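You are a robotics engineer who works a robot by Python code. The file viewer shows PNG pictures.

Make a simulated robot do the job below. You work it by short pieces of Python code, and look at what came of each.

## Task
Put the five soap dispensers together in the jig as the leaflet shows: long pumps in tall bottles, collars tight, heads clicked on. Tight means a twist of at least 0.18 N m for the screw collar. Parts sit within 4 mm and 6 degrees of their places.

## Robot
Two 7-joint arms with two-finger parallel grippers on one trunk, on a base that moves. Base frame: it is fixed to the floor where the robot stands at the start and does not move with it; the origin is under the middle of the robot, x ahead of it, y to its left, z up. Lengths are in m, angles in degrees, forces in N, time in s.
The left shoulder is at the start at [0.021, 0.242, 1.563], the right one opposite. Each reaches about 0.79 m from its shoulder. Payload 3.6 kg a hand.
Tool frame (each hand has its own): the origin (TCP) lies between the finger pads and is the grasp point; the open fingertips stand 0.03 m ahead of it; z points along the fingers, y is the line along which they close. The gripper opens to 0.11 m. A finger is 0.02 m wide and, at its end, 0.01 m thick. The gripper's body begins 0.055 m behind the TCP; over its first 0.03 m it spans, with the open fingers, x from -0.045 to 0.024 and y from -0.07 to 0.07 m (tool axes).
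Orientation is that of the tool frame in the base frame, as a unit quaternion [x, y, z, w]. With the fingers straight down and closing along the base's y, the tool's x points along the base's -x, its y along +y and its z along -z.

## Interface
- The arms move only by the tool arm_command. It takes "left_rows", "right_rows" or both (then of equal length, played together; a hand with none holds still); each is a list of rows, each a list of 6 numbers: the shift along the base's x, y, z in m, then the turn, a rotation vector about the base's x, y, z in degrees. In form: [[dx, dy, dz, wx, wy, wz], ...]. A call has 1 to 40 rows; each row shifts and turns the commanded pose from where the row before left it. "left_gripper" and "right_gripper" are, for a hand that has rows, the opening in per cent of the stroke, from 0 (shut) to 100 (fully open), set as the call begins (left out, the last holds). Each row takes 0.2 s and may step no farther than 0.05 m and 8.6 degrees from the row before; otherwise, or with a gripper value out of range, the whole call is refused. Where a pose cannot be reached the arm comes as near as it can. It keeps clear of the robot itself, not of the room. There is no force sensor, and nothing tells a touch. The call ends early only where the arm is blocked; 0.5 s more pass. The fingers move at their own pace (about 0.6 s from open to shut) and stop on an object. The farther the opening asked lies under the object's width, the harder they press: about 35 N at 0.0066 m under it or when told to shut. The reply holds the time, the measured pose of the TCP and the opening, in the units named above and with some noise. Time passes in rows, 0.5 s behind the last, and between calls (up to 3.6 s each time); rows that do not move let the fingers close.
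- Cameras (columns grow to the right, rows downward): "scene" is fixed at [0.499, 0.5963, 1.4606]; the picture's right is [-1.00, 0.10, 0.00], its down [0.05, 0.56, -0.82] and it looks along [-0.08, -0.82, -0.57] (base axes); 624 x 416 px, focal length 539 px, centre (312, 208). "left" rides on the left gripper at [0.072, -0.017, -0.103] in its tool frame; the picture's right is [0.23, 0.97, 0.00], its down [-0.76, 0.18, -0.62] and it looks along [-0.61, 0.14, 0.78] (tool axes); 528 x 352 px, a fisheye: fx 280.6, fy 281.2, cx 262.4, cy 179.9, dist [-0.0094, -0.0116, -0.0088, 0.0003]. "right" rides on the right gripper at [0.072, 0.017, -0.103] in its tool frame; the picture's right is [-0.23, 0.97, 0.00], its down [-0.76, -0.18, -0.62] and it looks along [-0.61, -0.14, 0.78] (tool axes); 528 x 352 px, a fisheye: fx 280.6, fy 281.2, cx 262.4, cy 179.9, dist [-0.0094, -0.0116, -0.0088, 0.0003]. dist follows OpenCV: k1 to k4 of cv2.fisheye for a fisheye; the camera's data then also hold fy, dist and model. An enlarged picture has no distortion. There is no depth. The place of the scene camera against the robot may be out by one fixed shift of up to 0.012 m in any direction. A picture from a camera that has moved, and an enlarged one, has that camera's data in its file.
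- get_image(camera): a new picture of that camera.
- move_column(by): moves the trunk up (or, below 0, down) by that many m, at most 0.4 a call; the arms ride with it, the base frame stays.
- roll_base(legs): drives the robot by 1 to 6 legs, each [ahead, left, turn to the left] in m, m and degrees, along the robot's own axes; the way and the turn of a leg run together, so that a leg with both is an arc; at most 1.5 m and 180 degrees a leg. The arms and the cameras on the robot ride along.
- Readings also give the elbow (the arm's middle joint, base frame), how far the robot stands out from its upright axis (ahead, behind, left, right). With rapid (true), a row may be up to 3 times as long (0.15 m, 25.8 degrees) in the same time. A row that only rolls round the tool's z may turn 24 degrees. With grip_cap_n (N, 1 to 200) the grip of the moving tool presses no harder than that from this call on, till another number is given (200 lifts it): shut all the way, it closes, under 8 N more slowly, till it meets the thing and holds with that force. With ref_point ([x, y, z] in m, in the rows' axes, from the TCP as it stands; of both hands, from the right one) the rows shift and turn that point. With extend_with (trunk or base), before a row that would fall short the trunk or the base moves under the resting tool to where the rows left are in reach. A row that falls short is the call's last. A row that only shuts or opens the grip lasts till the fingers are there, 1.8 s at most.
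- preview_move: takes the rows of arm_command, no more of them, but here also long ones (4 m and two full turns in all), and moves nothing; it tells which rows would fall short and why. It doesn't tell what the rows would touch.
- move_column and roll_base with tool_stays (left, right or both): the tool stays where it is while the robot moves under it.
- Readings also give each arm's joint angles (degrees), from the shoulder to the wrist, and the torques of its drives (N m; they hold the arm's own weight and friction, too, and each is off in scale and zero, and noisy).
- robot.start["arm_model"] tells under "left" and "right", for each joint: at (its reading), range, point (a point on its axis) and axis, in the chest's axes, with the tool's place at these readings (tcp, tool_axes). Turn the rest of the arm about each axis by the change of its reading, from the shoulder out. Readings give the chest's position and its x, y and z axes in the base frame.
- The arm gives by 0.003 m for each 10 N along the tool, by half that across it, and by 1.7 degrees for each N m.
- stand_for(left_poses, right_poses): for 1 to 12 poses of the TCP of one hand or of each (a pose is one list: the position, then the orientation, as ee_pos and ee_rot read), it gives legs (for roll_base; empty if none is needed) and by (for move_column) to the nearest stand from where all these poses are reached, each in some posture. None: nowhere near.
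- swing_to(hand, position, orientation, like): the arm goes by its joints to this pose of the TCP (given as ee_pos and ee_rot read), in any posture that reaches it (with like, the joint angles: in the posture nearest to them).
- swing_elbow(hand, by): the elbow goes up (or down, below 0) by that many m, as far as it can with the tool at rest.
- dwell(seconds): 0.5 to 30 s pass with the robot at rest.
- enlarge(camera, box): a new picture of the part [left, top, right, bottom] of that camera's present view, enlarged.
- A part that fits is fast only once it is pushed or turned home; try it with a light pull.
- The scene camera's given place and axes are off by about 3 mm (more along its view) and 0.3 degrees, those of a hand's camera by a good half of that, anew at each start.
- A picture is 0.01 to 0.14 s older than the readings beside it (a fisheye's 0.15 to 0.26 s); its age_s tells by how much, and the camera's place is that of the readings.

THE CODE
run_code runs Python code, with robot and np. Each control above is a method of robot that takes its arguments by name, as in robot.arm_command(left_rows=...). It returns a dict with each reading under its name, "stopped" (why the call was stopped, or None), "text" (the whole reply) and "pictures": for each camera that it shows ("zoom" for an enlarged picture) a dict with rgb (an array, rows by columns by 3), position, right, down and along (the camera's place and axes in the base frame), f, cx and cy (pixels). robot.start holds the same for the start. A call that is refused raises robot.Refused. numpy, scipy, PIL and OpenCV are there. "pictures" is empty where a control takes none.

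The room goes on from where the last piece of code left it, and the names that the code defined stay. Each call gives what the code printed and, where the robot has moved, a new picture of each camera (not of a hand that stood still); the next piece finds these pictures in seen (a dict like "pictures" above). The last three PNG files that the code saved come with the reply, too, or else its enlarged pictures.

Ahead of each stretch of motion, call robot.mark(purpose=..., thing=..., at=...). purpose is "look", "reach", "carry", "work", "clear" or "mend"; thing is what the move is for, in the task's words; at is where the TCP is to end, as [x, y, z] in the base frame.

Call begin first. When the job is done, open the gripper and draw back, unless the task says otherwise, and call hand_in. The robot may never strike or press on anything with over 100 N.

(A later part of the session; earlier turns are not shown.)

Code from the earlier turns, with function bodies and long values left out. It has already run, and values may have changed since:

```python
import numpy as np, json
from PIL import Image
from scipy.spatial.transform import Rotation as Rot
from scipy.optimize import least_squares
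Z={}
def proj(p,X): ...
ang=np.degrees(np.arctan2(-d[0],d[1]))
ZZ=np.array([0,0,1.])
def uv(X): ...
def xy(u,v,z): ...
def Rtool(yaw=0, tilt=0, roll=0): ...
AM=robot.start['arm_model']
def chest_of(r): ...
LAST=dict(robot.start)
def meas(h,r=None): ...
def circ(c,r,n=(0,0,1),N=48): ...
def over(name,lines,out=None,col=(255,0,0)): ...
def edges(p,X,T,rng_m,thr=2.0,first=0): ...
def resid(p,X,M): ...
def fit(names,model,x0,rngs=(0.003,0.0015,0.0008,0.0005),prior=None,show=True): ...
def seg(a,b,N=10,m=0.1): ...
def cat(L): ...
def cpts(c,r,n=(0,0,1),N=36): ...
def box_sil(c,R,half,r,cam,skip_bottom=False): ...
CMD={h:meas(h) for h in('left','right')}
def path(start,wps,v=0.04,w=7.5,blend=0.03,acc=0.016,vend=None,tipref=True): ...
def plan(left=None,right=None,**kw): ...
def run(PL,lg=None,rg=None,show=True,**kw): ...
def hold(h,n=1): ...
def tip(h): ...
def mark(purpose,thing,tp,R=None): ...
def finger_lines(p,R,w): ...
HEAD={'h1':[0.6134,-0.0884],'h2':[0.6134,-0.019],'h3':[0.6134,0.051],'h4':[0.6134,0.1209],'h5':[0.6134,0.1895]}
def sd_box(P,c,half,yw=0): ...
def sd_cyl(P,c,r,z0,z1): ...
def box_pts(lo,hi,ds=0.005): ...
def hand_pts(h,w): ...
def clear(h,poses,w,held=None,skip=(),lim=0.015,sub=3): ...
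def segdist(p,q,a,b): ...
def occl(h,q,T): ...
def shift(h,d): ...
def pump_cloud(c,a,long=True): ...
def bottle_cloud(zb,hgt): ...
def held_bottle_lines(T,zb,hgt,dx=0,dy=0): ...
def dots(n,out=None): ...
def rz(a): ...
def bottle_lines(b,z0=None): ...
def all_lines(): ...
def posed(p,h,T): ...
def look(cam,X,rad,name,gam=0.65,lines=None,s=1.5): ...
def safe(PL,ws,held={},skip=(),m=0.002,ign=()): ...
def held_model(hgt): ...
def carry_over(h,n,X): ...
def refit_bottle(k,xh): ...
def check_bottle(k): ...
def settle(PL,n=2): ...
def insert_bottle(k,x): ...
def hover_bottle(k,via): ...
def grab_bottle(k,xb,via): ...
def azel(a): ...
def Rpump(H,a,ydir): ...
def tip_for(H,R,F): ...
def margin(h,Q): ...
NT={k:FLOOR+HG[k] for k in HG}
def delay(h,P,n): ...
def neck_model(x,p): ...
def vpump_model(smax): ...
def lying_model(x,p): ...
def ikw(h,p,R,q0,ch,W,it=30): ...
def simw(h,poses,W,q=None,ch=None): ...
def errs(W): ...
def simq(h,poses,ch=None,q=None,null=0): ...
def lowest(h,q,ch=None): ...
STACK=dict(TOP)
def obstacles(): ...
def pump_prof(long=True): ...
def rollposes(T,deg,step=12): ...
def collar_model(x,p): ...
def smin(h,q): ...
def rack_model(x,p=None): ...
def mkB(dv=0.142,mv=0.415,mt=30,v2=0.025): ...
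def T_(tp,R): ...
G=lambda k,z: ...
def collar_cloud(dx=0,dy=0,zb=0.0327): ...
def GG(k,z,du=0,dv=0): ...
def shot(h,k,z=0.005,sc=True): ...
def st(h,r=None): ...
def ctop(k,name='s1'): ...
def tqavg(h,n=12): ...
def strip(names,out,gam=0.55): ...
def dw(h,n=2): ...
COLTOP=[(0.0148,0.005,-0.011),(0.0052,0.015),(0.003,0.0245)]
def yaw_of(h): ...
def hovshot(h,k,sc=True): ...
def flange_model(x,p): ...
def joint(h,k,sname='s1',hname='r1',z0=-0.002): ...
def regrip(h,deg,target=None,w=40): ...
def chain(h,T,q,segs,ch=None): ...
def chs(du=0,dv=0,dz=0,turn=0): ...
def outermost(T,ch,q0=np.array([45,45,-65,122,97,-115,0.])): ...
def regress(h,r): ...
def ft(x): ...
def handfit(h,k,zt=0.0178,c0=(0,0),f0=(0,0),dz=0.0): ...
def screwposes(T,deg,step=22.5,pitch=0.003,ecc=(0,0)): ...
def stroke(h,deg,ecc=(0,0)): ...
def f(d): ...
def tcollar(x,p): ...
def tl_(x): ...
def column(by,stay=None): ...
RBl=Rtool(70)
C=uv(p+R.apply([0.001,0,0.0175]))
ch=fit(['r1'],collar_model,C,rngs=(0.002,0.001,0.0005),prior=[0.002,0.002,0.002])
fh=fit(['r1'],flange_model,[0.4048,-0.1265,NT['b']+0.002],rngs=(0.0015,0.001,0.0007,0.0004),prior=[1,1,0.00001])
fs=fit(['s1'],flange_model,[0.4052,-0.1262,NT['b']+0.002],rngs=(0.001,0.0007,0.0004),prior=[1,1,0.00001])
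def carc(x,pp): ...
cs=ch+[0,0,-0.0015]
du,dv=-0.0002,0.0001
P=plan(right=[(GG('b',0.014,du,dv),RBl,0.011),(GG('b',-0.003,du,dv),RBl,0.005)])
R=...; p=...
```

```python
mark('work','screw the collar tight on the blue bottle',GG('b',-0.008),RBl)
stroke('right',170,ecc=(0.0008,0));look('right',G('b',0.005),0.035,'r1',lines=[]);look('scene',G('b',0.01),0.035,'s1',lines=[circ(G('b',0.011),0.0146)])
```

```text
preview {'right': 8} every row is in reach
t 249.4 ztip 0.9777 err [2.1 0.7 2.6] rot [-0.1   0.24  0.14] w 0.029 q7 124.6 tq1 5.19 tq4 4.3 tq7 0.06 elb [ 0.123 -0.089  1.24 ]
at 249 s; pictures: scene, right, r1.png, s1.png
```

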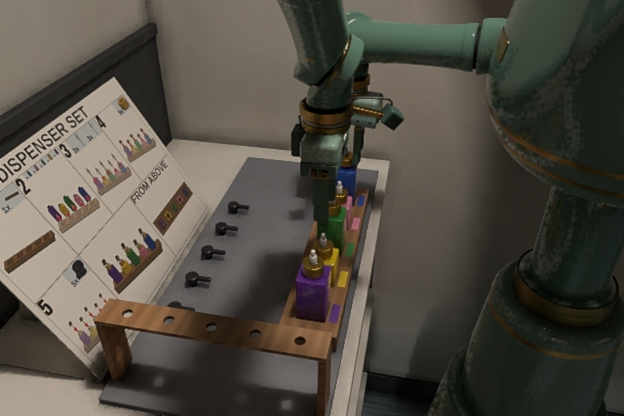

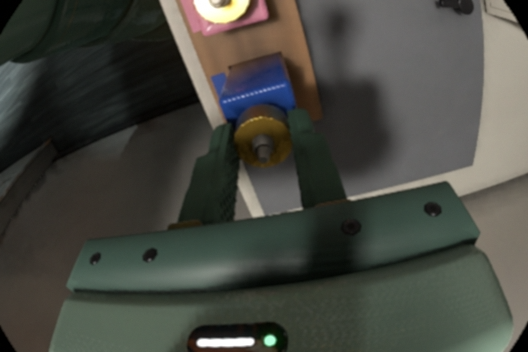

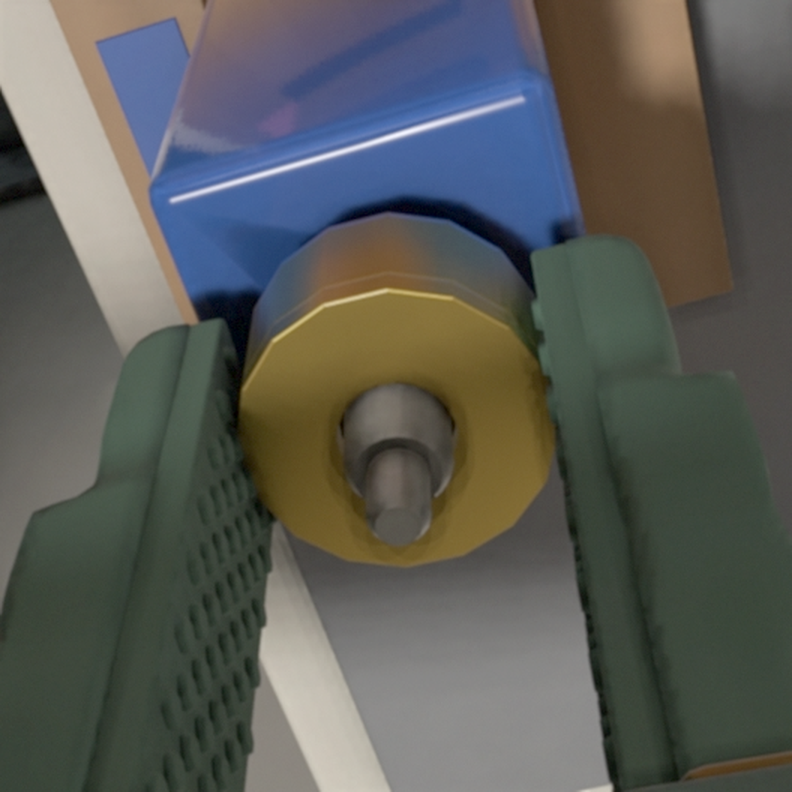

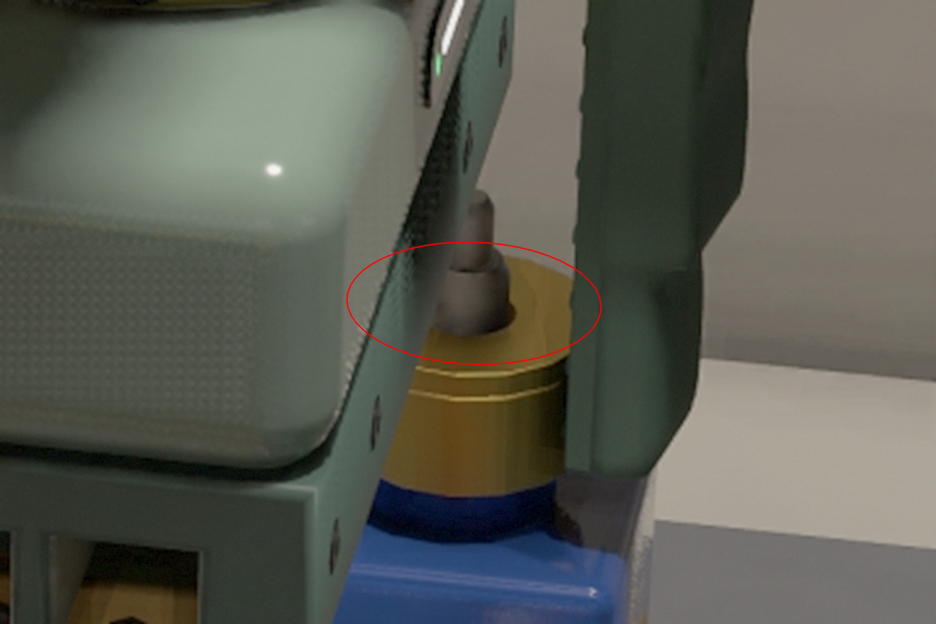

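```python
regrip('right',292.5,GG('b',-0.004,-0.0005,-0.0003));stroke('right',292.5)
regrip('right',315);e,er,tq=stroke('right',295)
look('right',G('b',0.0),0.03,'r1',lines=[]);look('scene',G('b',0.01),0.035,'s1',lines=[circ(G('b',0.005),0.0146)])
print(yaw_of('right'),LAST['right_joint angles'])
```

```text
preview {'right': 14} every row is in reach
t 252.9 ztip 0.9747 err [-0.6 -0.2 -0.8] rot [0.16 0.28 0.24] w 0.0396 q7 -126.7 tq1 8.72 tq4 3.92 tq7 0.0 elb [ 0.199 -0.292  1.319]
t 253.7 ztip 0.9748 err [-0.5 -0.1 -0.7] rot [ 0.16  0.28 -0.45] w 0.0291 q7 -126.2 tq1 9.7 tq4 4.5 tq7 0.02 elb [ 0.199 -0.291  1.318]
preview {'right': 13} every row is in reach
t 256.7 ztip 0.9728 err [-0.7 -0.6 -0.3] rot [-0.33  0.14 -0.37] w 0.0291 q7 125.5 tq1 5.8 tq4 5.2 tq7 -0.03 elb [ 0.121 -0.09   1.244]
preview {'right': 15} every row is in reach
t 260.3 ztip 0.9726 err [-0.3 -0.5 -0.5] rot [-0.25  0.26  0.27] w 0.0398 q7 -148.1 tq1 9.46 tq4 3.75 tq7 -0.01 elb [ 0.208 -0.293  1.325]
t 260.9 ztip 0.9722 err [ 1.2  0.1 -0.9] rot [-0.25  0.26  0.16] w 0.0289 q7 -147.9 tq1 9.87 tq4 3.93 tq7 0.04 elb [ 0.208 -0.293  1.325]
preview {'right': 13} every row is in reach
t 263.9 ztip 0.9708 err [1.1 0.5 0.2] rot [0.08 0.35 0.4 ] w 0.029 q7 110.4 tq1 6.95 tq4 6.42 tq7 0.39 elb [ 0.12  -0.119  1.239]
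-80.00000000000001 [0.2, 1.1, 1.6, 85.7, 33.8, -104.0, 110.4]
at 264 s; pictures: scene, right, r1.png, s1.png
```

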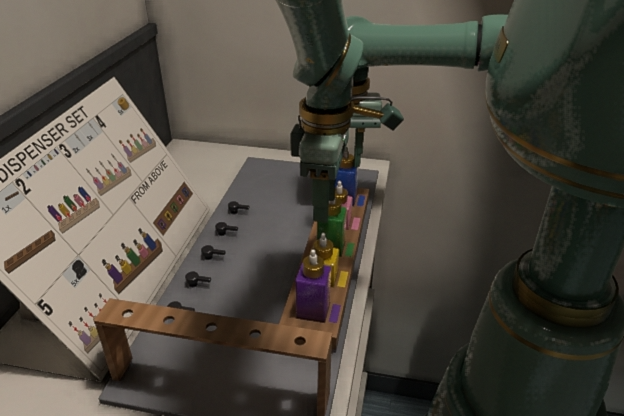

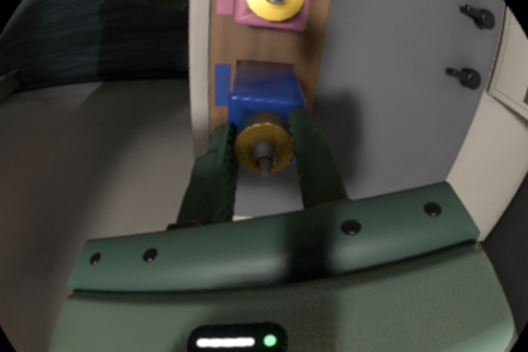

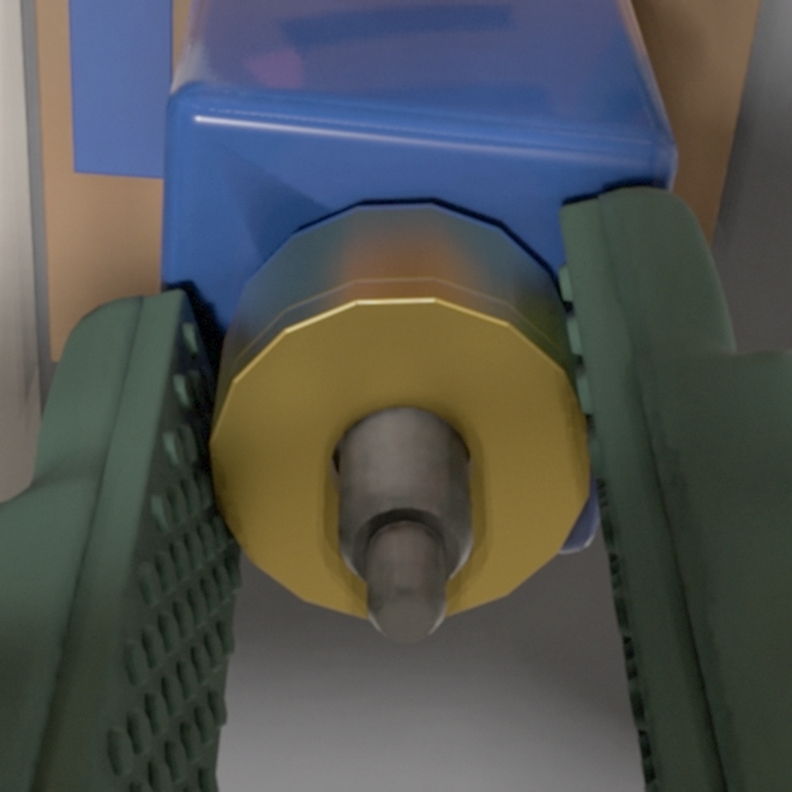

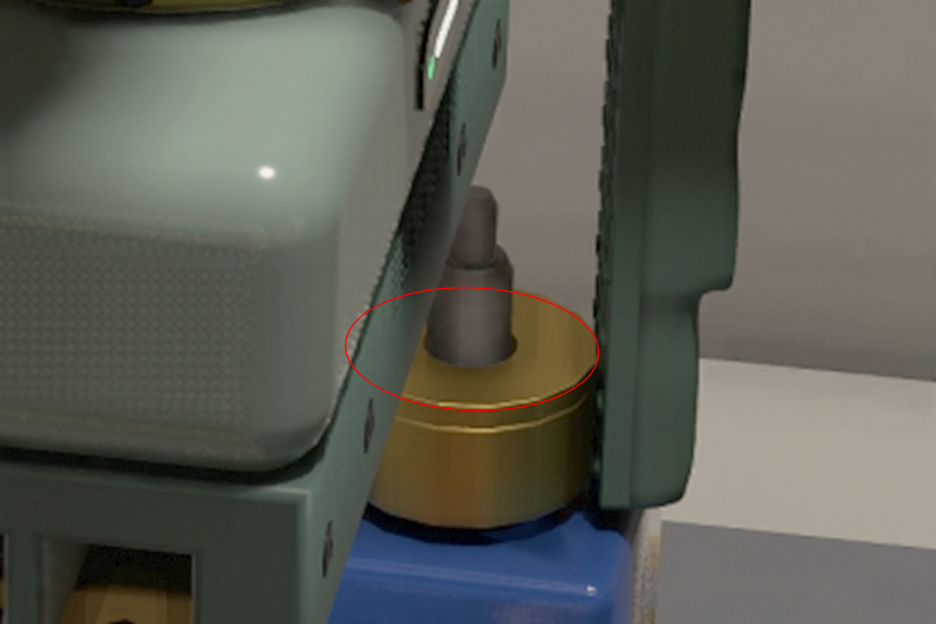

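```python
STACK['b']=list(COLTOP)
print(HEAD)
def head_lines(x,top=0.880):
    c=xy(x[0],x[1],top);d=rz(ang+(x[2] if len(x)>2 else 0)).apply([-1,0,0]);n=np.cross(ZZ,d)
    return [circ(c,0.0107),circ(c-ZZ*0.009,0.0107),circ(c-ZZ*0.018,0.007),np.array([c+d*0.01+n*0.0035,c+d*0.03+n*0.0035,c+d*0.03-n*0.0035,c+d*0.01-n*0.0035])-ZZ*0.001]
for i,k in enumerate(('h1','h3','h4')):
    look('scene',xy(HEAD[k][0]-0.008,HEAD[k][1],0.873),0.03,'s%d'%(i+1),gam=0.5,lines=head_lines(HEAD[k]))
```

```text
{'h1': [0.6134, -0.0884], 'h2': [0.6134, -0.019], 'h3': [0.6134, 0.051], 'h4': [0.6134, 0.1209], 'h5': [0.6134, 0.1895]}
at 264 s; pictures: s1.png, s2.png, s3.png
```

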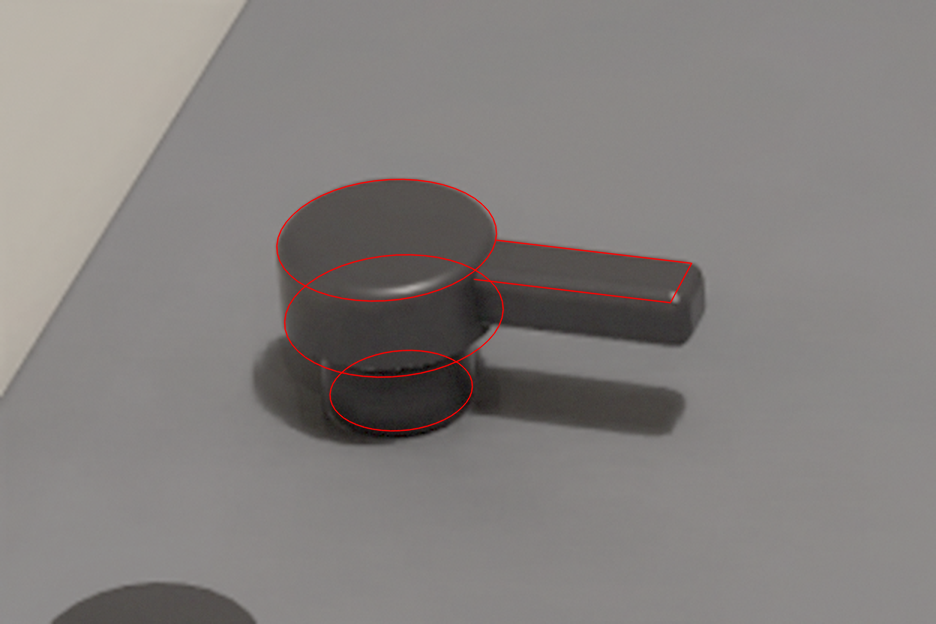

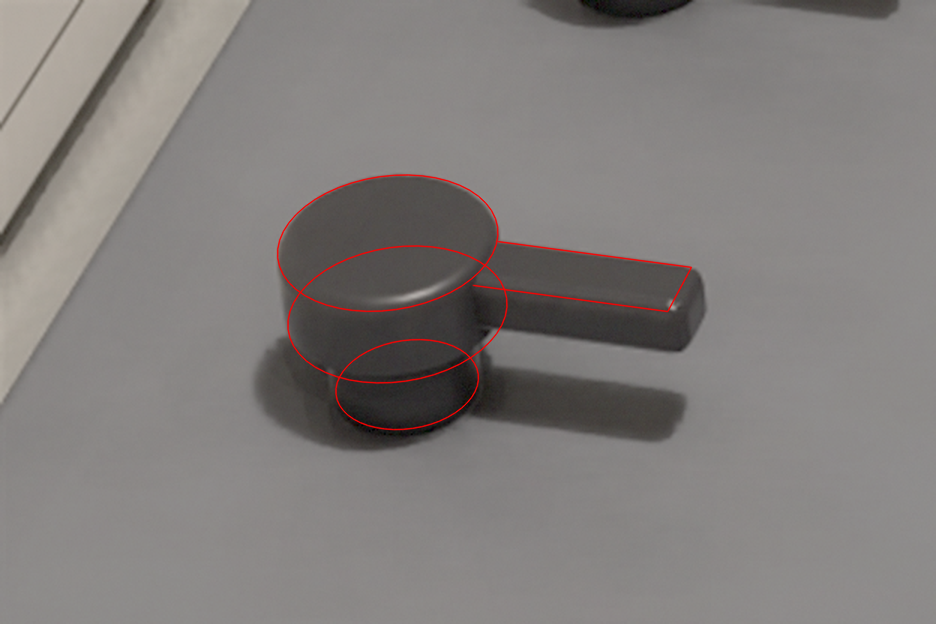

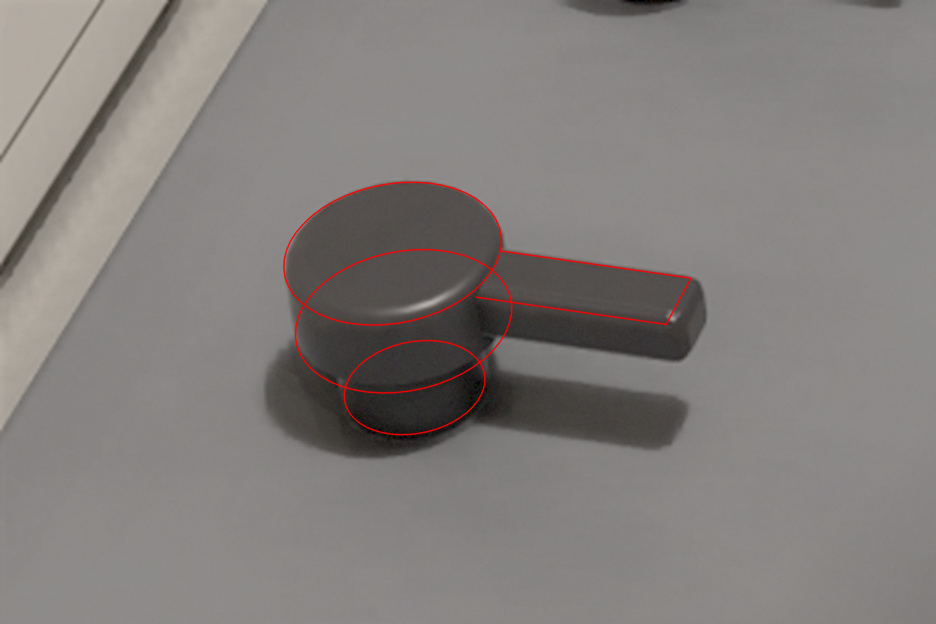

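```python
def cyl_sil(c,a,r,hh,rho,cam,N=48,sides=6):
    w=cam-c;w=w/np.linalg.norm(w);e1=np.cross(a,w);e1/=np.linalg.norm(e1);e2=np.cross(w,e1)
    th=(np.arange(N)+0.5)*2*np.pi/N;n=np.cos(th)[:,None]*e1+np.sin(th)[:,None]*e2
    for it in range(2):
        na=n@a;npp=n-na[:,None]*a;npp/=np.linalg.norm(npp,axis=1)[:,None]
        X=c+(r-rho)*npp+np.sign(na)[:,None]*(hh-rho)*a+rho*n
        W=cam-X;W/=np.linalg.norm(W,axis=1)[:,None];n=n-np.sum(n*W,1)[:,None]*W;n/=np.linalg.norm(n,axis=1)[:,None]
    L=[(X,np.cross(n,W))]
    for s in(-1,1): L.append(seg(c+s*r*e1-(hh-rho)*a,c+s*r*e1+(hh-rho)*a,sides,0.03))
    return cat(L)
HD=dict(r=0.011,h=0.009,rs=0.0075,hs=0.009,sl=0.031,sw=0.0035,sh=0.003,sz=0.0045)
def head_frame(x):
    # x: u,v,z of top centre, yaw, pitch (about v), roll (about u)
    x=list(x)+[0]*(6-len(x));return xy(*x[:3]),rz(ang+x[3])*Rot.from_euler('yx',[x[4],x[5]],degrees=True)
def head_model(x,p,D=None,socket=True):
    D=D or HD;c,R=head_frame(x);a=R.apply(ZZ);d=R.apply([-1,0,0]);cam=p['position']
    A=cyl_sil(c-a*D['h']/2,a,D['r'],D['h']/2,0.001,cam)
    B=box_sil(c-a*D['sz']+d*D['sl']/2,R,[D['sl']/2,D['sw'],D['sh']],0.001,cam)
    S=cyl_sil(c-a*(D['h']+D['hs']/2),a,D['rs'],D['hs']/2,0.0003,cam,N=24,sides=4)
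    def inside(X,part):
        t=np.linspace(-0.03,0.03,61);W=cam-X;W=W/np.linalg.norm(W,axis=1)[:,None];Q=R.inv().apply((X[:,None]+t[None,:,None]*W[:,None]-c).reshape(-1,3)).reshape(len(X),-1,3);rr=np.hypot(Q[...,0],Q[...,1]);m=0.0004
        if part=='A': return ((rr<D['r']+m)&(Q[...,2]<m)&(Q[...,2]>-D['h']-m)).any(1)
        if part=='S': return ((rr<D['rs']+m)&(Q[...,2]<0)&(Q[...,2]>-D['h']-D['hs']-m)).any(1)
        return ((Q[...,0]<0)&(Q[...,0]>-D['sl']-m)&(np.abs(Q[...,1])<D['sw']+m)&(np.abs(Q[...,2]+D['sz'])<D['sh']+m)).any(1)
    key=(id(p),socket)
    out=[]
    for nm,(X,T) in(('A',A),('B',B),('S',S)):
        if nm=='S' and not socket: continue
        out.append((X,T,nm))
    if head_model.mask is None or head_model.key!=key:
        pass
    res=[]
    for X,T,nm in out:
        hid=np.any([inside(X,o) for o in 'ABS' if o!=nm],0) if head_model.hide else np.zeros(len(X),bool)
        X=X.copy();X[hid]+=[0,0,50.];res.append((X,T))
    return cat(res)
head_model.mask=None;head_model.key=None;head_model.hide=True
def fith(names,x0,prior=None,rngs=(0.002,0.001,0.0006,0.0004),model=None,show=True):
    model=model or head_model;x=np.array(x0,float)
    for rg in rngs:
        D=[];head_model.hide=True
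        for n in names:
            X,T=model(x,Z[n]);D.append((n,)+edges(Z[n],X,T,rg))
        head_model.hide=False
        def f(y):
            r=[resid(Z[n],model(y,Z[n])[0][i],M)/0.0002 for n,i,M,Q in D if len(i)]
            if prior is not None: r.append((y-x0)/np.array(prior))
            return np.concatenate(r)
        s=least_squares(f,x,loss='cauchy',f_scale=max(1,rg/0.0008),x_scale='jac');x=s.x
    head_model.hide=True
    if show: print('fit',names,np.round(x,4),'n',len(s.fun),'inl %.2f'%np.mean(np.abs(s.fun)<1.5),'med %.2fmm'%(0.2*np.median(np.abs(s.fun))))
    return x
def headover(n,x,extra=[]):
    X,T=head_model(x,Z[n]);X2=X[X[:,2]<10];T2=T[X[:,2]<10];over(n,[np.array([a-b*0.0003,a+b*0.0003]) for a,b in zip(X2,T2)]+extra)
def mdl(x,p): return head_model([x[0],x[1],0.880,x[2]],p,dict(r=x[3],h=x[4],rs=x[5],hs=x[6],sl=x[7],sw=0.0035,sh=x[8],sz=x[9]))
for n,k in(('s1','h1'),('s2','h3'),('s3','h4')):
    x=fith([n],[*HEAD[k],0,0.011,0.009,0.0075,0.009,0.031,0.003,0.0045],prior=[1,1,10]+[0.001]*7,model=mdl)
headover('s3',[*HEAD['h4'],0.880,0])
```

```text
fit ['s1'] [ 0.6138 -0.089   0.2155  0.0107  0.0093  0.007   0.0103  0.0315  0.0031  0.004 ] n 104 inl 1.00 med 0.04mm
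fit ['s2'] [0.6137 0.0506 0.1603 0.0107 0.0093 0.0071 0.0102 0.0315 0.0031 0.004 ] n 104 inl 0.99 med 0.03mm
fit ['s3'] [0.6136 0.1203 0.1894 0.0107 0.0095 0.0071 0.0099 0.0314 0.0031 0.004 ] n 102 inl 0.99 med 0.03mm
at 264 s; pictures: s3.png
```

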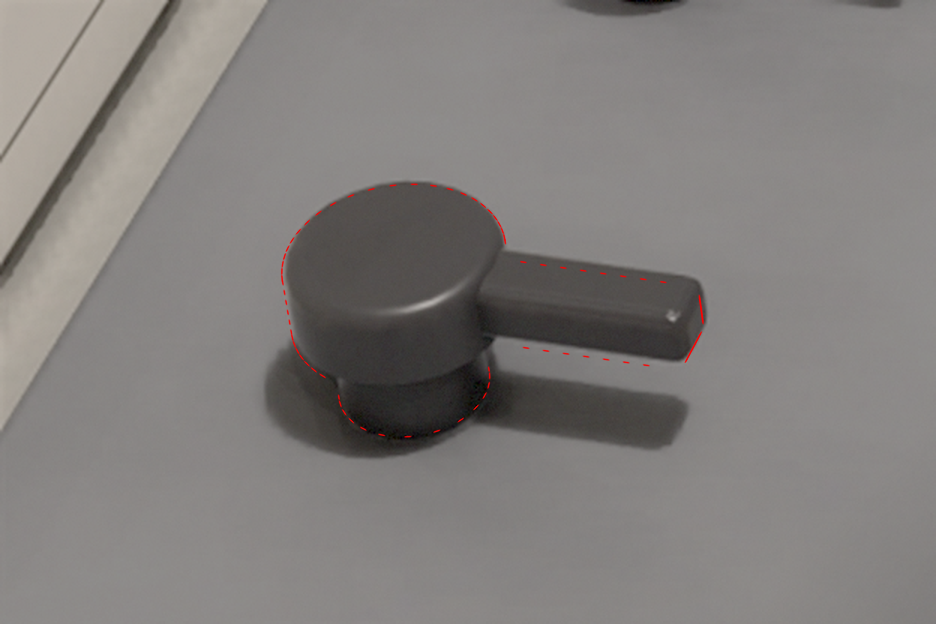

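```python
HD.update(r=0.0107,h=0.0094,rs=0.0071,hs=0.010,sl=0.0315,sh=0.0031,sz=0.004);HTOP=0.8812;HX={}
for k in HEAD:
    look('scene',xy(HEAD[k][0]-0.008,HEAD[k][1],0.873),0.03,'s1',gam=0.5)
    x=fith(['s1'],[HEAD[k][0],HEAD[k][1]+0.001,HTOP,0],prior=[1,1,1e-6,10]);HX[k]=x
ch0=chest_of(LAST)
def chz(z):
    # chest u falls back slightly as the trunk rises
    u=np.interp(z,[1.333,1.392,1.473,1.552],[0.0897,0.082,0.0754,0.0728]);return (xy(u,0.1296,z),ch0[1])
rg0=AM['right']['rg'].copy();AM['right']['rg'][5]=[-140,140]
for z in(1.36,1.39,1.42):
  for tl in(15,25):
    print('chest',z,'tilt',tl);ch=chz(z);Rh=Rtool(0,tl)
    T=T_(xy(0.55,-0.088,1.0),Rh);q=simq('right',[T]*4,ch,np.array([20,10,-10,80,50,-100,30.]))[-1][0]
    segs=[]
    for hk,k in(('h1','b'),('h2','p'),('h3','g')):
        segs+=[('pick '+hk,[(xy(*HEAD[hk],0.92),Rh),(xy(*HEAD[hk],0.87),Rh)]),('place '+k,[(xy(*HEAD[hk],0.92),Rh),(GG(k,0.055,0.04,0),Rh),(G(k,0.042),Rh),(G(k,0.022),Rh),(G(k,0.05),Rh)])]
    chain('right',T,q,segs,ch)
AM['right']['rg'][:]=rg0
```

```text
fit ['s1'] [ 0.6131 -0.0874  0.8812 -0.0602] n 96 inl 1.00 med 0.06mm
fit ['s1'] [ 0.6131 -0.0177  0.8812 -0.0705] n 96 inl 0.99 med 0.05mm
fit ['s1'] [0.6131 0.0519 0.8812 0.0262] n 98 inl 1.00 med 0.03mm
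fit ['s1'] [ 0.6131  0.1215  0.8812 -0.0401] n 98 inl 0.99 med 0.05mm
fit ['s1'] [0.613  0.1911 0.8812 0.0299] n 50 inl 1.00 med 0.05mm
chest 1.36 tilt 15
   pick h1 6 [ 28   9 -19  68  40 -93  42] elbow [ 0.274 -0.151  1.099] v range -0.151 -0.119 err 0.0000 marg 4.0
   place b 11 [   6   41  -20  138   88 -138   96] elbow [ 0.157 -0.31   1.123] v range -0.310 -0.142 err 0.0000 marg 1.0
   pick h2 10 [ 35  11 -41  65  48 -89  58] elbow [ 0.301 -0.151  1.119] v range -0.303 -0.151 err 0.0000 marg 2.0
   place p 11 [  17   36  -42  134   79 -136  107] elbow [ 0.2   -0.281  1.114] v range -0.281 -0.152 err 0.0000 marg 4.0
   pick h3 10 [ 41   4 -52  57  49 -86  66] elbow [ 0.324 -0.113  1.136] v range -0.275 -0.113 err 0.0000 marg 5.0
   place g 11 [  41   31  -66  131   92 -140  133] elbow [ 0.298 -0.25   1.155] v range -0.250 -0.116 err 0.0000 marg 0.0
chest 1.36 tilt 25
   pick h1 6 [ 21  11 -19  77  33 -82  40] elbow [ 0.24  -0.16   1.082] v range -0.160 -0.140 err 0.0000 marg 20.0
   place b 11 [  -8   21   -6  143   65 -135   71] elbow [ 0.091 -0.223  1.068] v range -0.227 -0.148 err 0.0000 marg 1.0
   pick h2 10 [ 26  10 -34  74  33 -82  55] elbow [ 0.263 -0.149  1.092] v range -0.220 -0.149 err 0.0000 marg 3.0
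   place p 11 [  -6   15  -22  139   48 -131   75] elbow [ 0.098 -0.182  1.055] v range -0.197 -0.150 err 0.0000 marg 5.0
   pick h3 10 [ 30   3 -42  67  30 -82  62] elbow [ 0.282 -0.109  1.101] v range -0.180 -0.109 err 0.0000 marg 7.0
   place g 11 [  -8  -10  -27  136   29 -138   64] elbow [ 0.09  -0.044  1.055] v range -0.121 -0.040 err 0.0000 marg 0.0
chest 1.39 tilt 15
   pick h1 6 [ 29   8 -21  60  37 -84  38] elbow [ 0.277 -0.146  1.133] v range -0.147 -0.131 err 0.0000 marg 14.0
   place b 11 [  -1   30  -13  134   78 -138   83] elbow [ 0.124 -0.261  1.116] v range -0.261 -0.145 err 0.0000 marg 1.0
   pick h2 10 [ 35   7 -38  56  42 -82  51] elbow [ 0.298 -0.132  1.147] v range -0.256 -0.132 err 0.0000 marg 3.0
   place p 11 [   1   18  -25  130   64 -139   85] elbow [ 0.131 -0.199  1.091] v range -0.209 -0.135 err 0.0000 marg 1.0
   pick h3 10 [ 39  -1 -44  47  40 -79  57] elbow [ 0.314 -0.086  1.162] v range -0.196 -0.086 err 0.0000 marg 3.0
   place g 11 [  31   28  -60  128   82 -138  123] elbow [ 0.259 -0.238  1.151] v range -0.238 -0.090 err 0.0000 marg 0.0
chest 1.39 tilt 25
   pick h1 6 [ 22  10 -21  69  30 -74  38] elbow [ 0.242 -0.155  1.114] v range -0.156 -0.147 err 0.0000 marg 29.0
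   place b 11 [ -12   10   -1  139   52 -126   53] elbow [ 0.065 -0.167  1.084] v range -0.175 -0.156 err 0.0000 marg 5.0
   pick h2 10 [ 25   4 -28  66  25 -75  47] elbow [ 0.255 -0.123  1.117] v range -0.166 -0.123 err 0.0000 marg 7.0
   place p 11 [ -12    8  -18  134   36 -119   59] elbow [ 0.066 -0.146  1.081] v range -0.158 -0.123 err 0.0000 marg 10.0
   pick h3 10 [ 29  -2 -34  58  21 -74  54] elbow [ 0.271 -0.084  1.129] v range -0.143 -0.084 err 0.0000 marg 12.0
   place g 11 [  -7   -3  -29  132   29 -130   66] elbow [ 0.086 -0.08   1.079] v range -0.097 -0.075 err 0.0000 marg 10.0
chest 1.42 tilt 15
   pick h1 6 [ 32   7 -22  50  35 -75  34] elbow [ 0.285 -0.138  1.17 ] v range -0.145 -0.138 err 0.0000 marg 23.0
   place b 11 [  -7    7    0  130   59 -138   57] elbow [ 0.092 -0.147  1.109] v range -0.158 -0.140 err 0.0000 marg 2.0
   pick h2 10 [ 35   1 -29  45  32 -73  42] elbow [ 0.296 -0.104  1.177] v range -0.149 -0.104 err 0.0000 marg 3.0
   place p 11 [  -6    6  -16  125   46 -129   63] elbow [ 0.091 -0.134  1.108] v range -0.147 -0.106 err 0.0000 marg 11.0
   pick h3 10 [ 40  -7 -36  33  29 -68  48] elbow [ 0.315 -0.057  1.2  ] v range -0.133 -0.057 err 0.0000 marg 12.0
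   place g 11 [  -3   -5  -25  124   41 -140   72] elbow [ 0.109 -0.073  1.11 ] v range -0.091 -0.063 err 0.0000 marg 0.0
chest 1.42 tilt 25
   pick h1 6 [ 24   9 -22  60  27 -65  35] elbow [ 0.248 -0.149  1.147] v range -0.154 -0.149 err 0.0000 marg 31.0
   place b 11 [ -15   13   -3  134   46 -115   49] elbow [ 0.05  -0.181  1.119] v range -0.186 -0.150 err 0.0000 marg 10.0
   pick h2 10 [ 26   3 -28  56  22 -66  44] elbow [ 0.26  -0.114  1.151] v range -0.179 -0.114 err 0.0000 marg 12.0
   place p 11 [ -13    9  -18  129   31 -110   55] elbow [ 0.055 -0.154  1.113] v range -0.163 -0.116 err 0.0000 marg 15.0
   pick h3 10 [ 31  -4 -34  48  17 -64  52] elbow [ 0.277 -0.073  1.166] v range -0.151 -0.073 err 0.0000 marg 17.0
   place g 11 [  -9   -1  -29  128   25 -120   63] elbow [ 0.075 -0.092  1.109] v range -0.106 -0.075 err 0.0000 marg 16.0
at 264 s; pictures: 904_zoom.png, 906_zoom.png, 908_zoom.png
```

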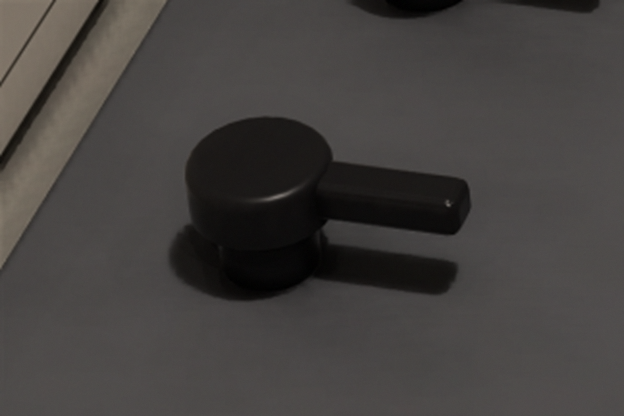

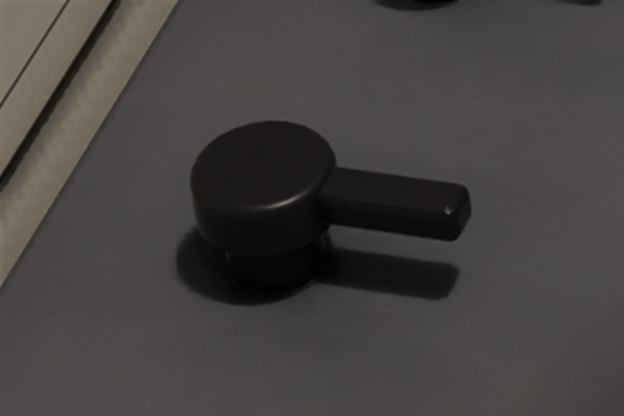

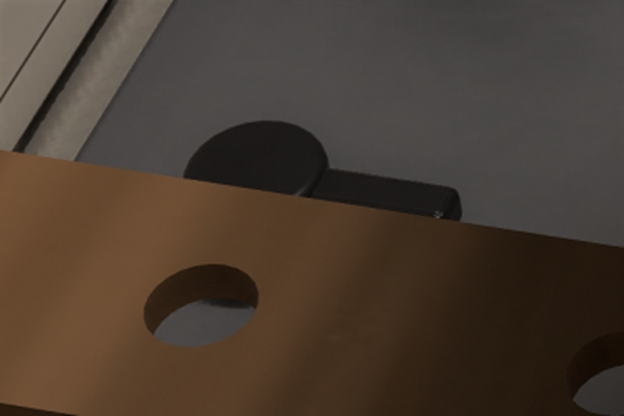

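```python
for k in HEAD: HEAD[k]=[HX[k][0],HX[k][1]]
ZG=0.022   # disc centre along the tool axis
def tip_head(c,R): return np.array(c)+R.apply([0,0,0.03-ZG])   # c: disc centre
def disc(k): return xy(*HEAD[k],HTOP-0.0047)
Rh=Rtool(0,20);tr=tip('right');R0_=CMD['right'][1]
hov=tip_head(disc('h1'),Rh)+ZZ*0.033;print(uv(hov))
P1={'right':delay('right',path(CMD['right'],[(tr+ZZ*0.042,rz(8)*R0_,0.03)],vend=0.02),1)}
if safe(P1,{'right':38},ign=('fing-Tb',)):
    mark('clear','collar on the blue bottle',tr+ZZ*0.042,R0_);run(P1,rg=38)
    P2=plan(right=[(xy(0.46,-0.118,1.032),Rtool(-52,5)),(hov+ZZ*0.125,Rh)])
    S=simq('right',P2['right']);print(min(s[3][1] for s in S),np.round(S[-1][0]))
    if safe(P2,{'right':38}):
        mark('reach','head for the blue bottle',hov,Rh);run(P2)
```

```text
[ 0.6159 -0.0874  0.902 ]
preview {'right': 4} every row is in reach
clear right {'fing-Bb': (np.float64(5.1), 0), 'fing-Tb': (np.float64(3.6), 2)}
right t 265.4 tip [ 0.4046 -0.1278  1.0131] err mm [0.1 0.3 0.5] deg [-0.2   0.11  0.02] w 0.0381 
    q [-0.8, 0.8, 1.9, 95.1, 39.1, -115.6, 108.6] tq [7.54, 0.57, -0.21, 6.16, -0.06, 0.07, 0.04] elbow [ 0.118 -0.117  1.241] chest z 1.5538
-0.17531502856798303 [ 32.  14. -36.  58.  42. -73.  43.]
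preview {'right': 13} every row is in reach
clear right {'fing-Tb': (np.float64(13.6), 1)}
right t 268.4 tip [ 0.617  -0.0872  1.0262] err mm [ 1.   0.4 -0.8] deg [-0.28 -0.21 -0.25] w 0.0381 
    q [30.5, 11.8, -29.9, 58.7, 37.6, -74.3, 41.3] tq [13.25, 1.11, 2.88, 6.19, -0.09, 0.17, 0.05] elbow [ 0.27  -0.162  1.301] chest z 1.5528
at 268 s; pictures: scene, right
```

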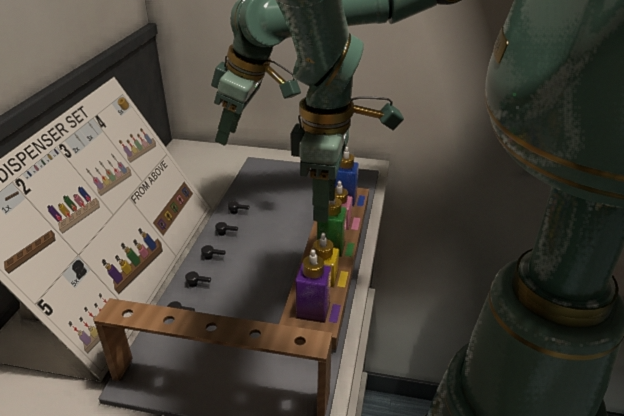

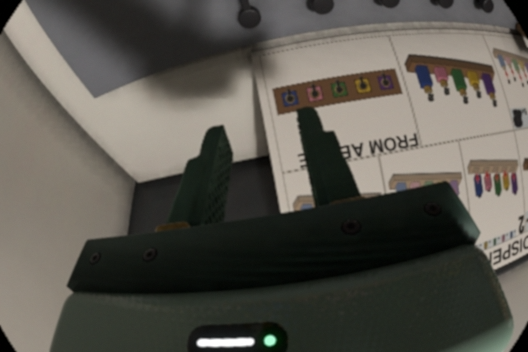

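```python
r1=robot.enlarge(camera='right',box=[262,35,412,135]);Image.fromarray(r1['pictures']['zoom']['rgb']).resize((1050,700),Image.LANCZOS).save('a1.png')
r1=robot.enlarge(camera='right',box=[395,30,515,120]);Image.fromarray(r1['pictures']['zoom']['rgb']).resize((960,720),Image.LANCZOS).save('a2.png')
print(clear('right',[(CMD['right'][0]-ZZ*z,Rh) for z in(0.04,0.08,0.125,0.158)],38,skip=('h1',),lim=0.03))
r=column(-0.125,'left')
```

```text
clear right {'fing-mat': (np.float64(3.6), 3), 'fing-h2': (np.float64(28.2), 3)}
{('fing', 'mat'): (np.float64(0.0035622576004044615), 3), ('fing', 'h2'): (np.float64(0.02817884388557628), 3)}
None chest [0.0766 0.13   1.4285]
t 271.0 ztip 1.0238 err [ 1.2 -1.   0.9] rot [ 0.36 -0.06 -0.04] w 0.0452 q7 -98.8 tq1 9.55 tq4 -2.06 tq7 -0.11 elb [0.411 0.324 1.42 ]
    [92.3, -4.1, -127.1, 93.9, -107.9, 62.1, -98.8]
t 271.0 ztip 0.9006 err [ 1.   0.7 -1.4] rot [-0.26 -0.2  -0.36] w 0.0381 q7 34.5 tq1 13.64 tq4 6.12 tq7 -0.03 elb [ 0.258 -0.132  1.164]
    [27.3, 5.8, -16.5, 60.7, 29.3, -76.9, 34.5]
at 271 s; pictures: scene, right, a1.png, a2.png
```

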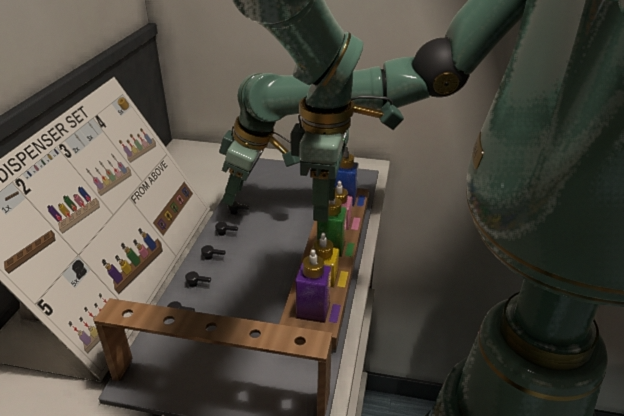

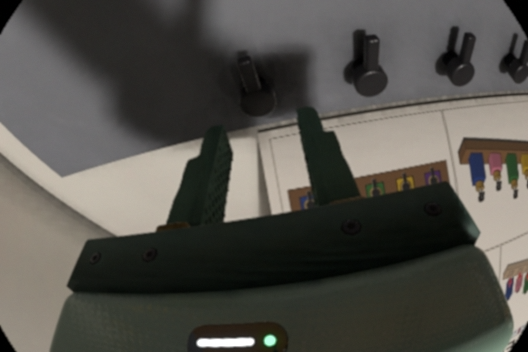

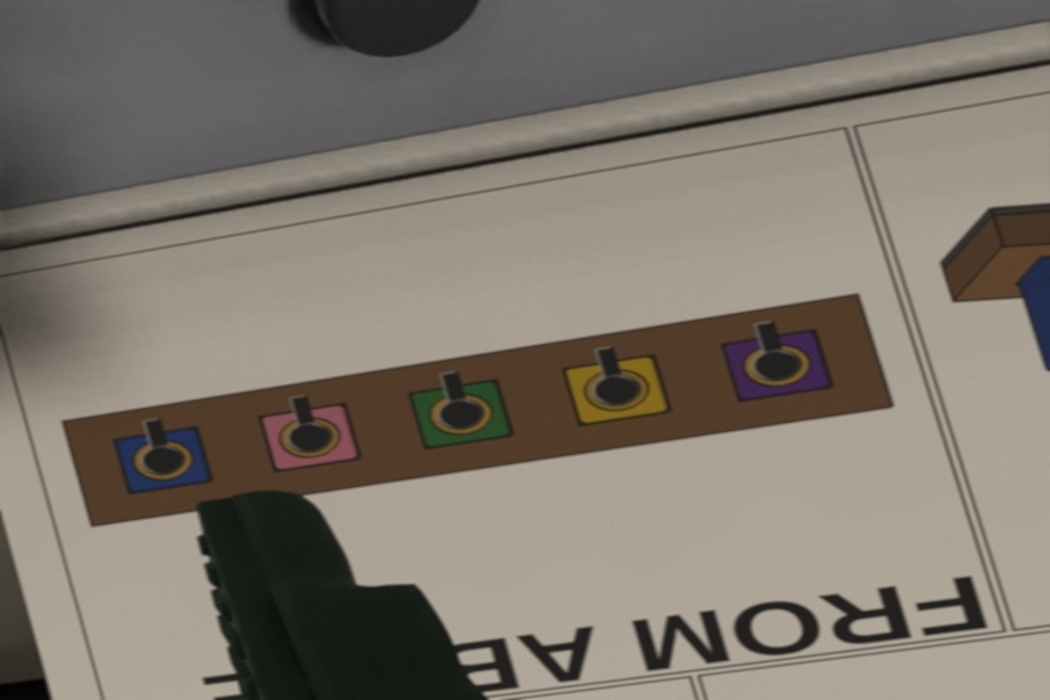

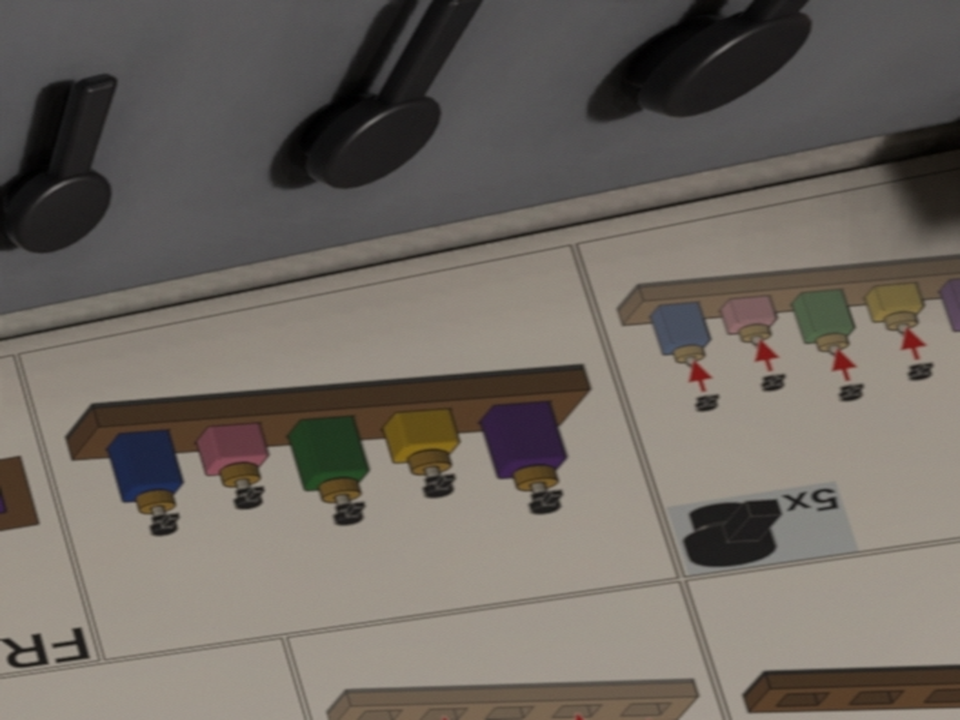

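```python
def headpick(h,k,sc=True):
    look(h,disc(k)+xy(-0.008,0,-0.003)-xy(0,0,0),0.03,'r1',gam=0.5)
    x=fith(['r1'],[*HEAD[k],HTOP,0],prior=[0.01,0.01,0.003,3],rngs=(0.003,0.002,0.001,0.0006,0.0004));headover('r1',x)
    x2=fith(['r1'],[*x[:2],HTOP,0],prior=[0.01,0.01,1e-6,3])
    if sc: look('scene',disc(k)+ZZ*0.015,0.04,'s1',lines=finger_lines(*CMD[h],LAST[h+'_grip_width'])+head_lines(HEAD[k],HTOP))
    return x
x=headpick('right','h1')
```

```text
fit ['r1'] [ 0.6156 -0.0882  0.8795  1.5083] n 94 inl 0.97 med 0.04mm
fit ['r1'] [ 0.6145 -0.0881  0.8812  1.1125] n 89 inl 0.98 med 0.06mm
at 271 s; pictures: r1.png, s1.png
```

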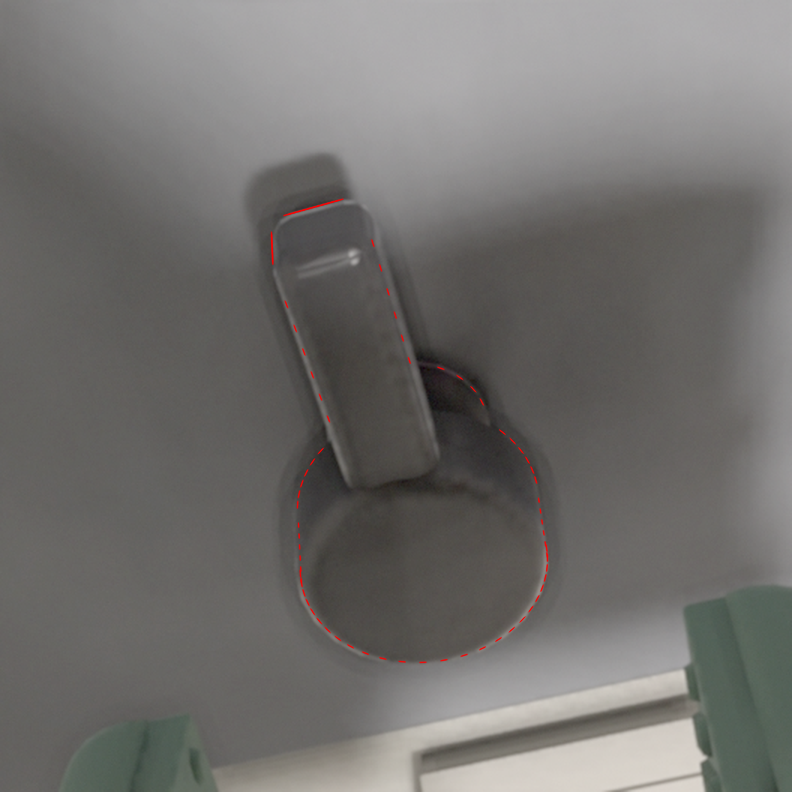

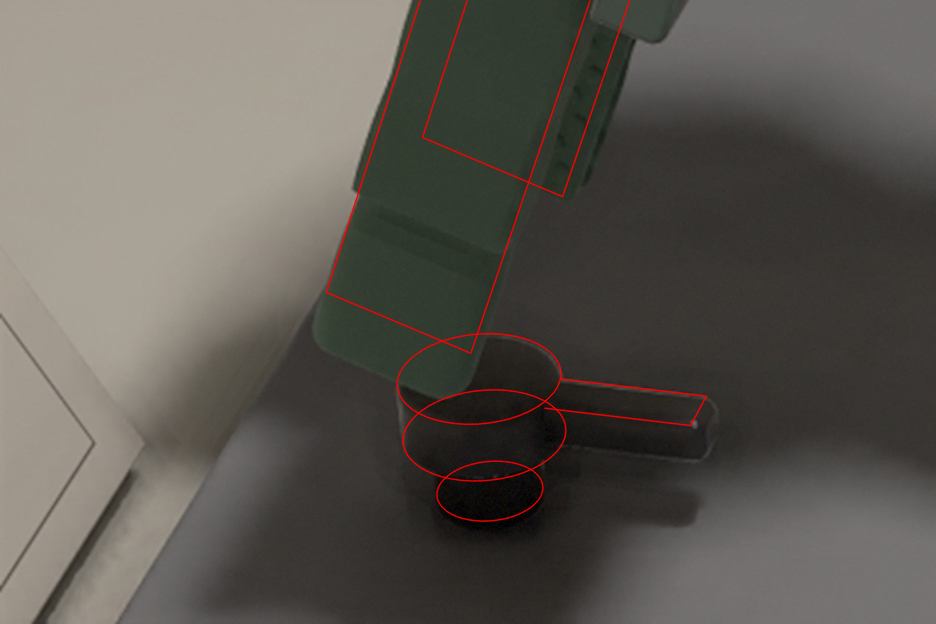

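```python
def griphead(h,k,u,v,R,z=HTOP,w=38):
    g=tip_head(xy(u,v,z-0.0047),R)
    P=plan(**{h:[(g+ZZ*0.016,R,0.016),(g,R,0.012)]})
    if not safe(P,{h:w},skip=(k,),ign=('fing-mat',)): return False
    r=run(P)
    if r.get('stopped') or np.linalg.norm(meas(h)[0]-CMD[h][0])>0.004: return False
    r=run(hold(h,1),show=False,**{h[0]+'g':0});st(h);return 0.0195<r[h+'_grip_width']<0.0225
mark('reach','head for the blue bottle',tip_head(disc('h1'),Rh),Rh)
ok=griphead('right','h1',0.6143,-0.0880,Rh);print(ok)
look('right',disc('h1')+xy(-0.008,0,-0.003)-xy(0,0,0),0.03,'r1',gam=0.5,lines=[]);look('scene',disc('h1'),0.035,'s1',lines=head_lines(HEAD['h1'],HTOP))
```

```text
preview {'right': 4} every row is in reach
clear right {'fing-mat': (np.float64(3.6), 3)}
right t 272.3 tip [ 0.618  -0.088   0.8684] err mm [ 0.8  0.2 -0.6] deg [-0.17 -0.19 -0.23] w 0.0381 
    q [29.8, 5.2, -18.5, 50.0, 27.0, -66.9, 31.3] tq [13.22, 0.97, 1.36, 6.48, -0.01, 0.13, 0.03] elbow [ 0.274 -0.127  1.169] chest z 1.4284
t 272.8 ztip 0.8671 err [ 0.7 -0.9 -1.9] rot [-0.17 -0.19 -0.23] w 0.0201 q7 31.3 tq1 13.5 tq4 6.0 tq7 0.0 elb [ 0.272 -0.131  1.172]
True
at 273 s; pictures: scene, right, r1.png, s1.png
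```

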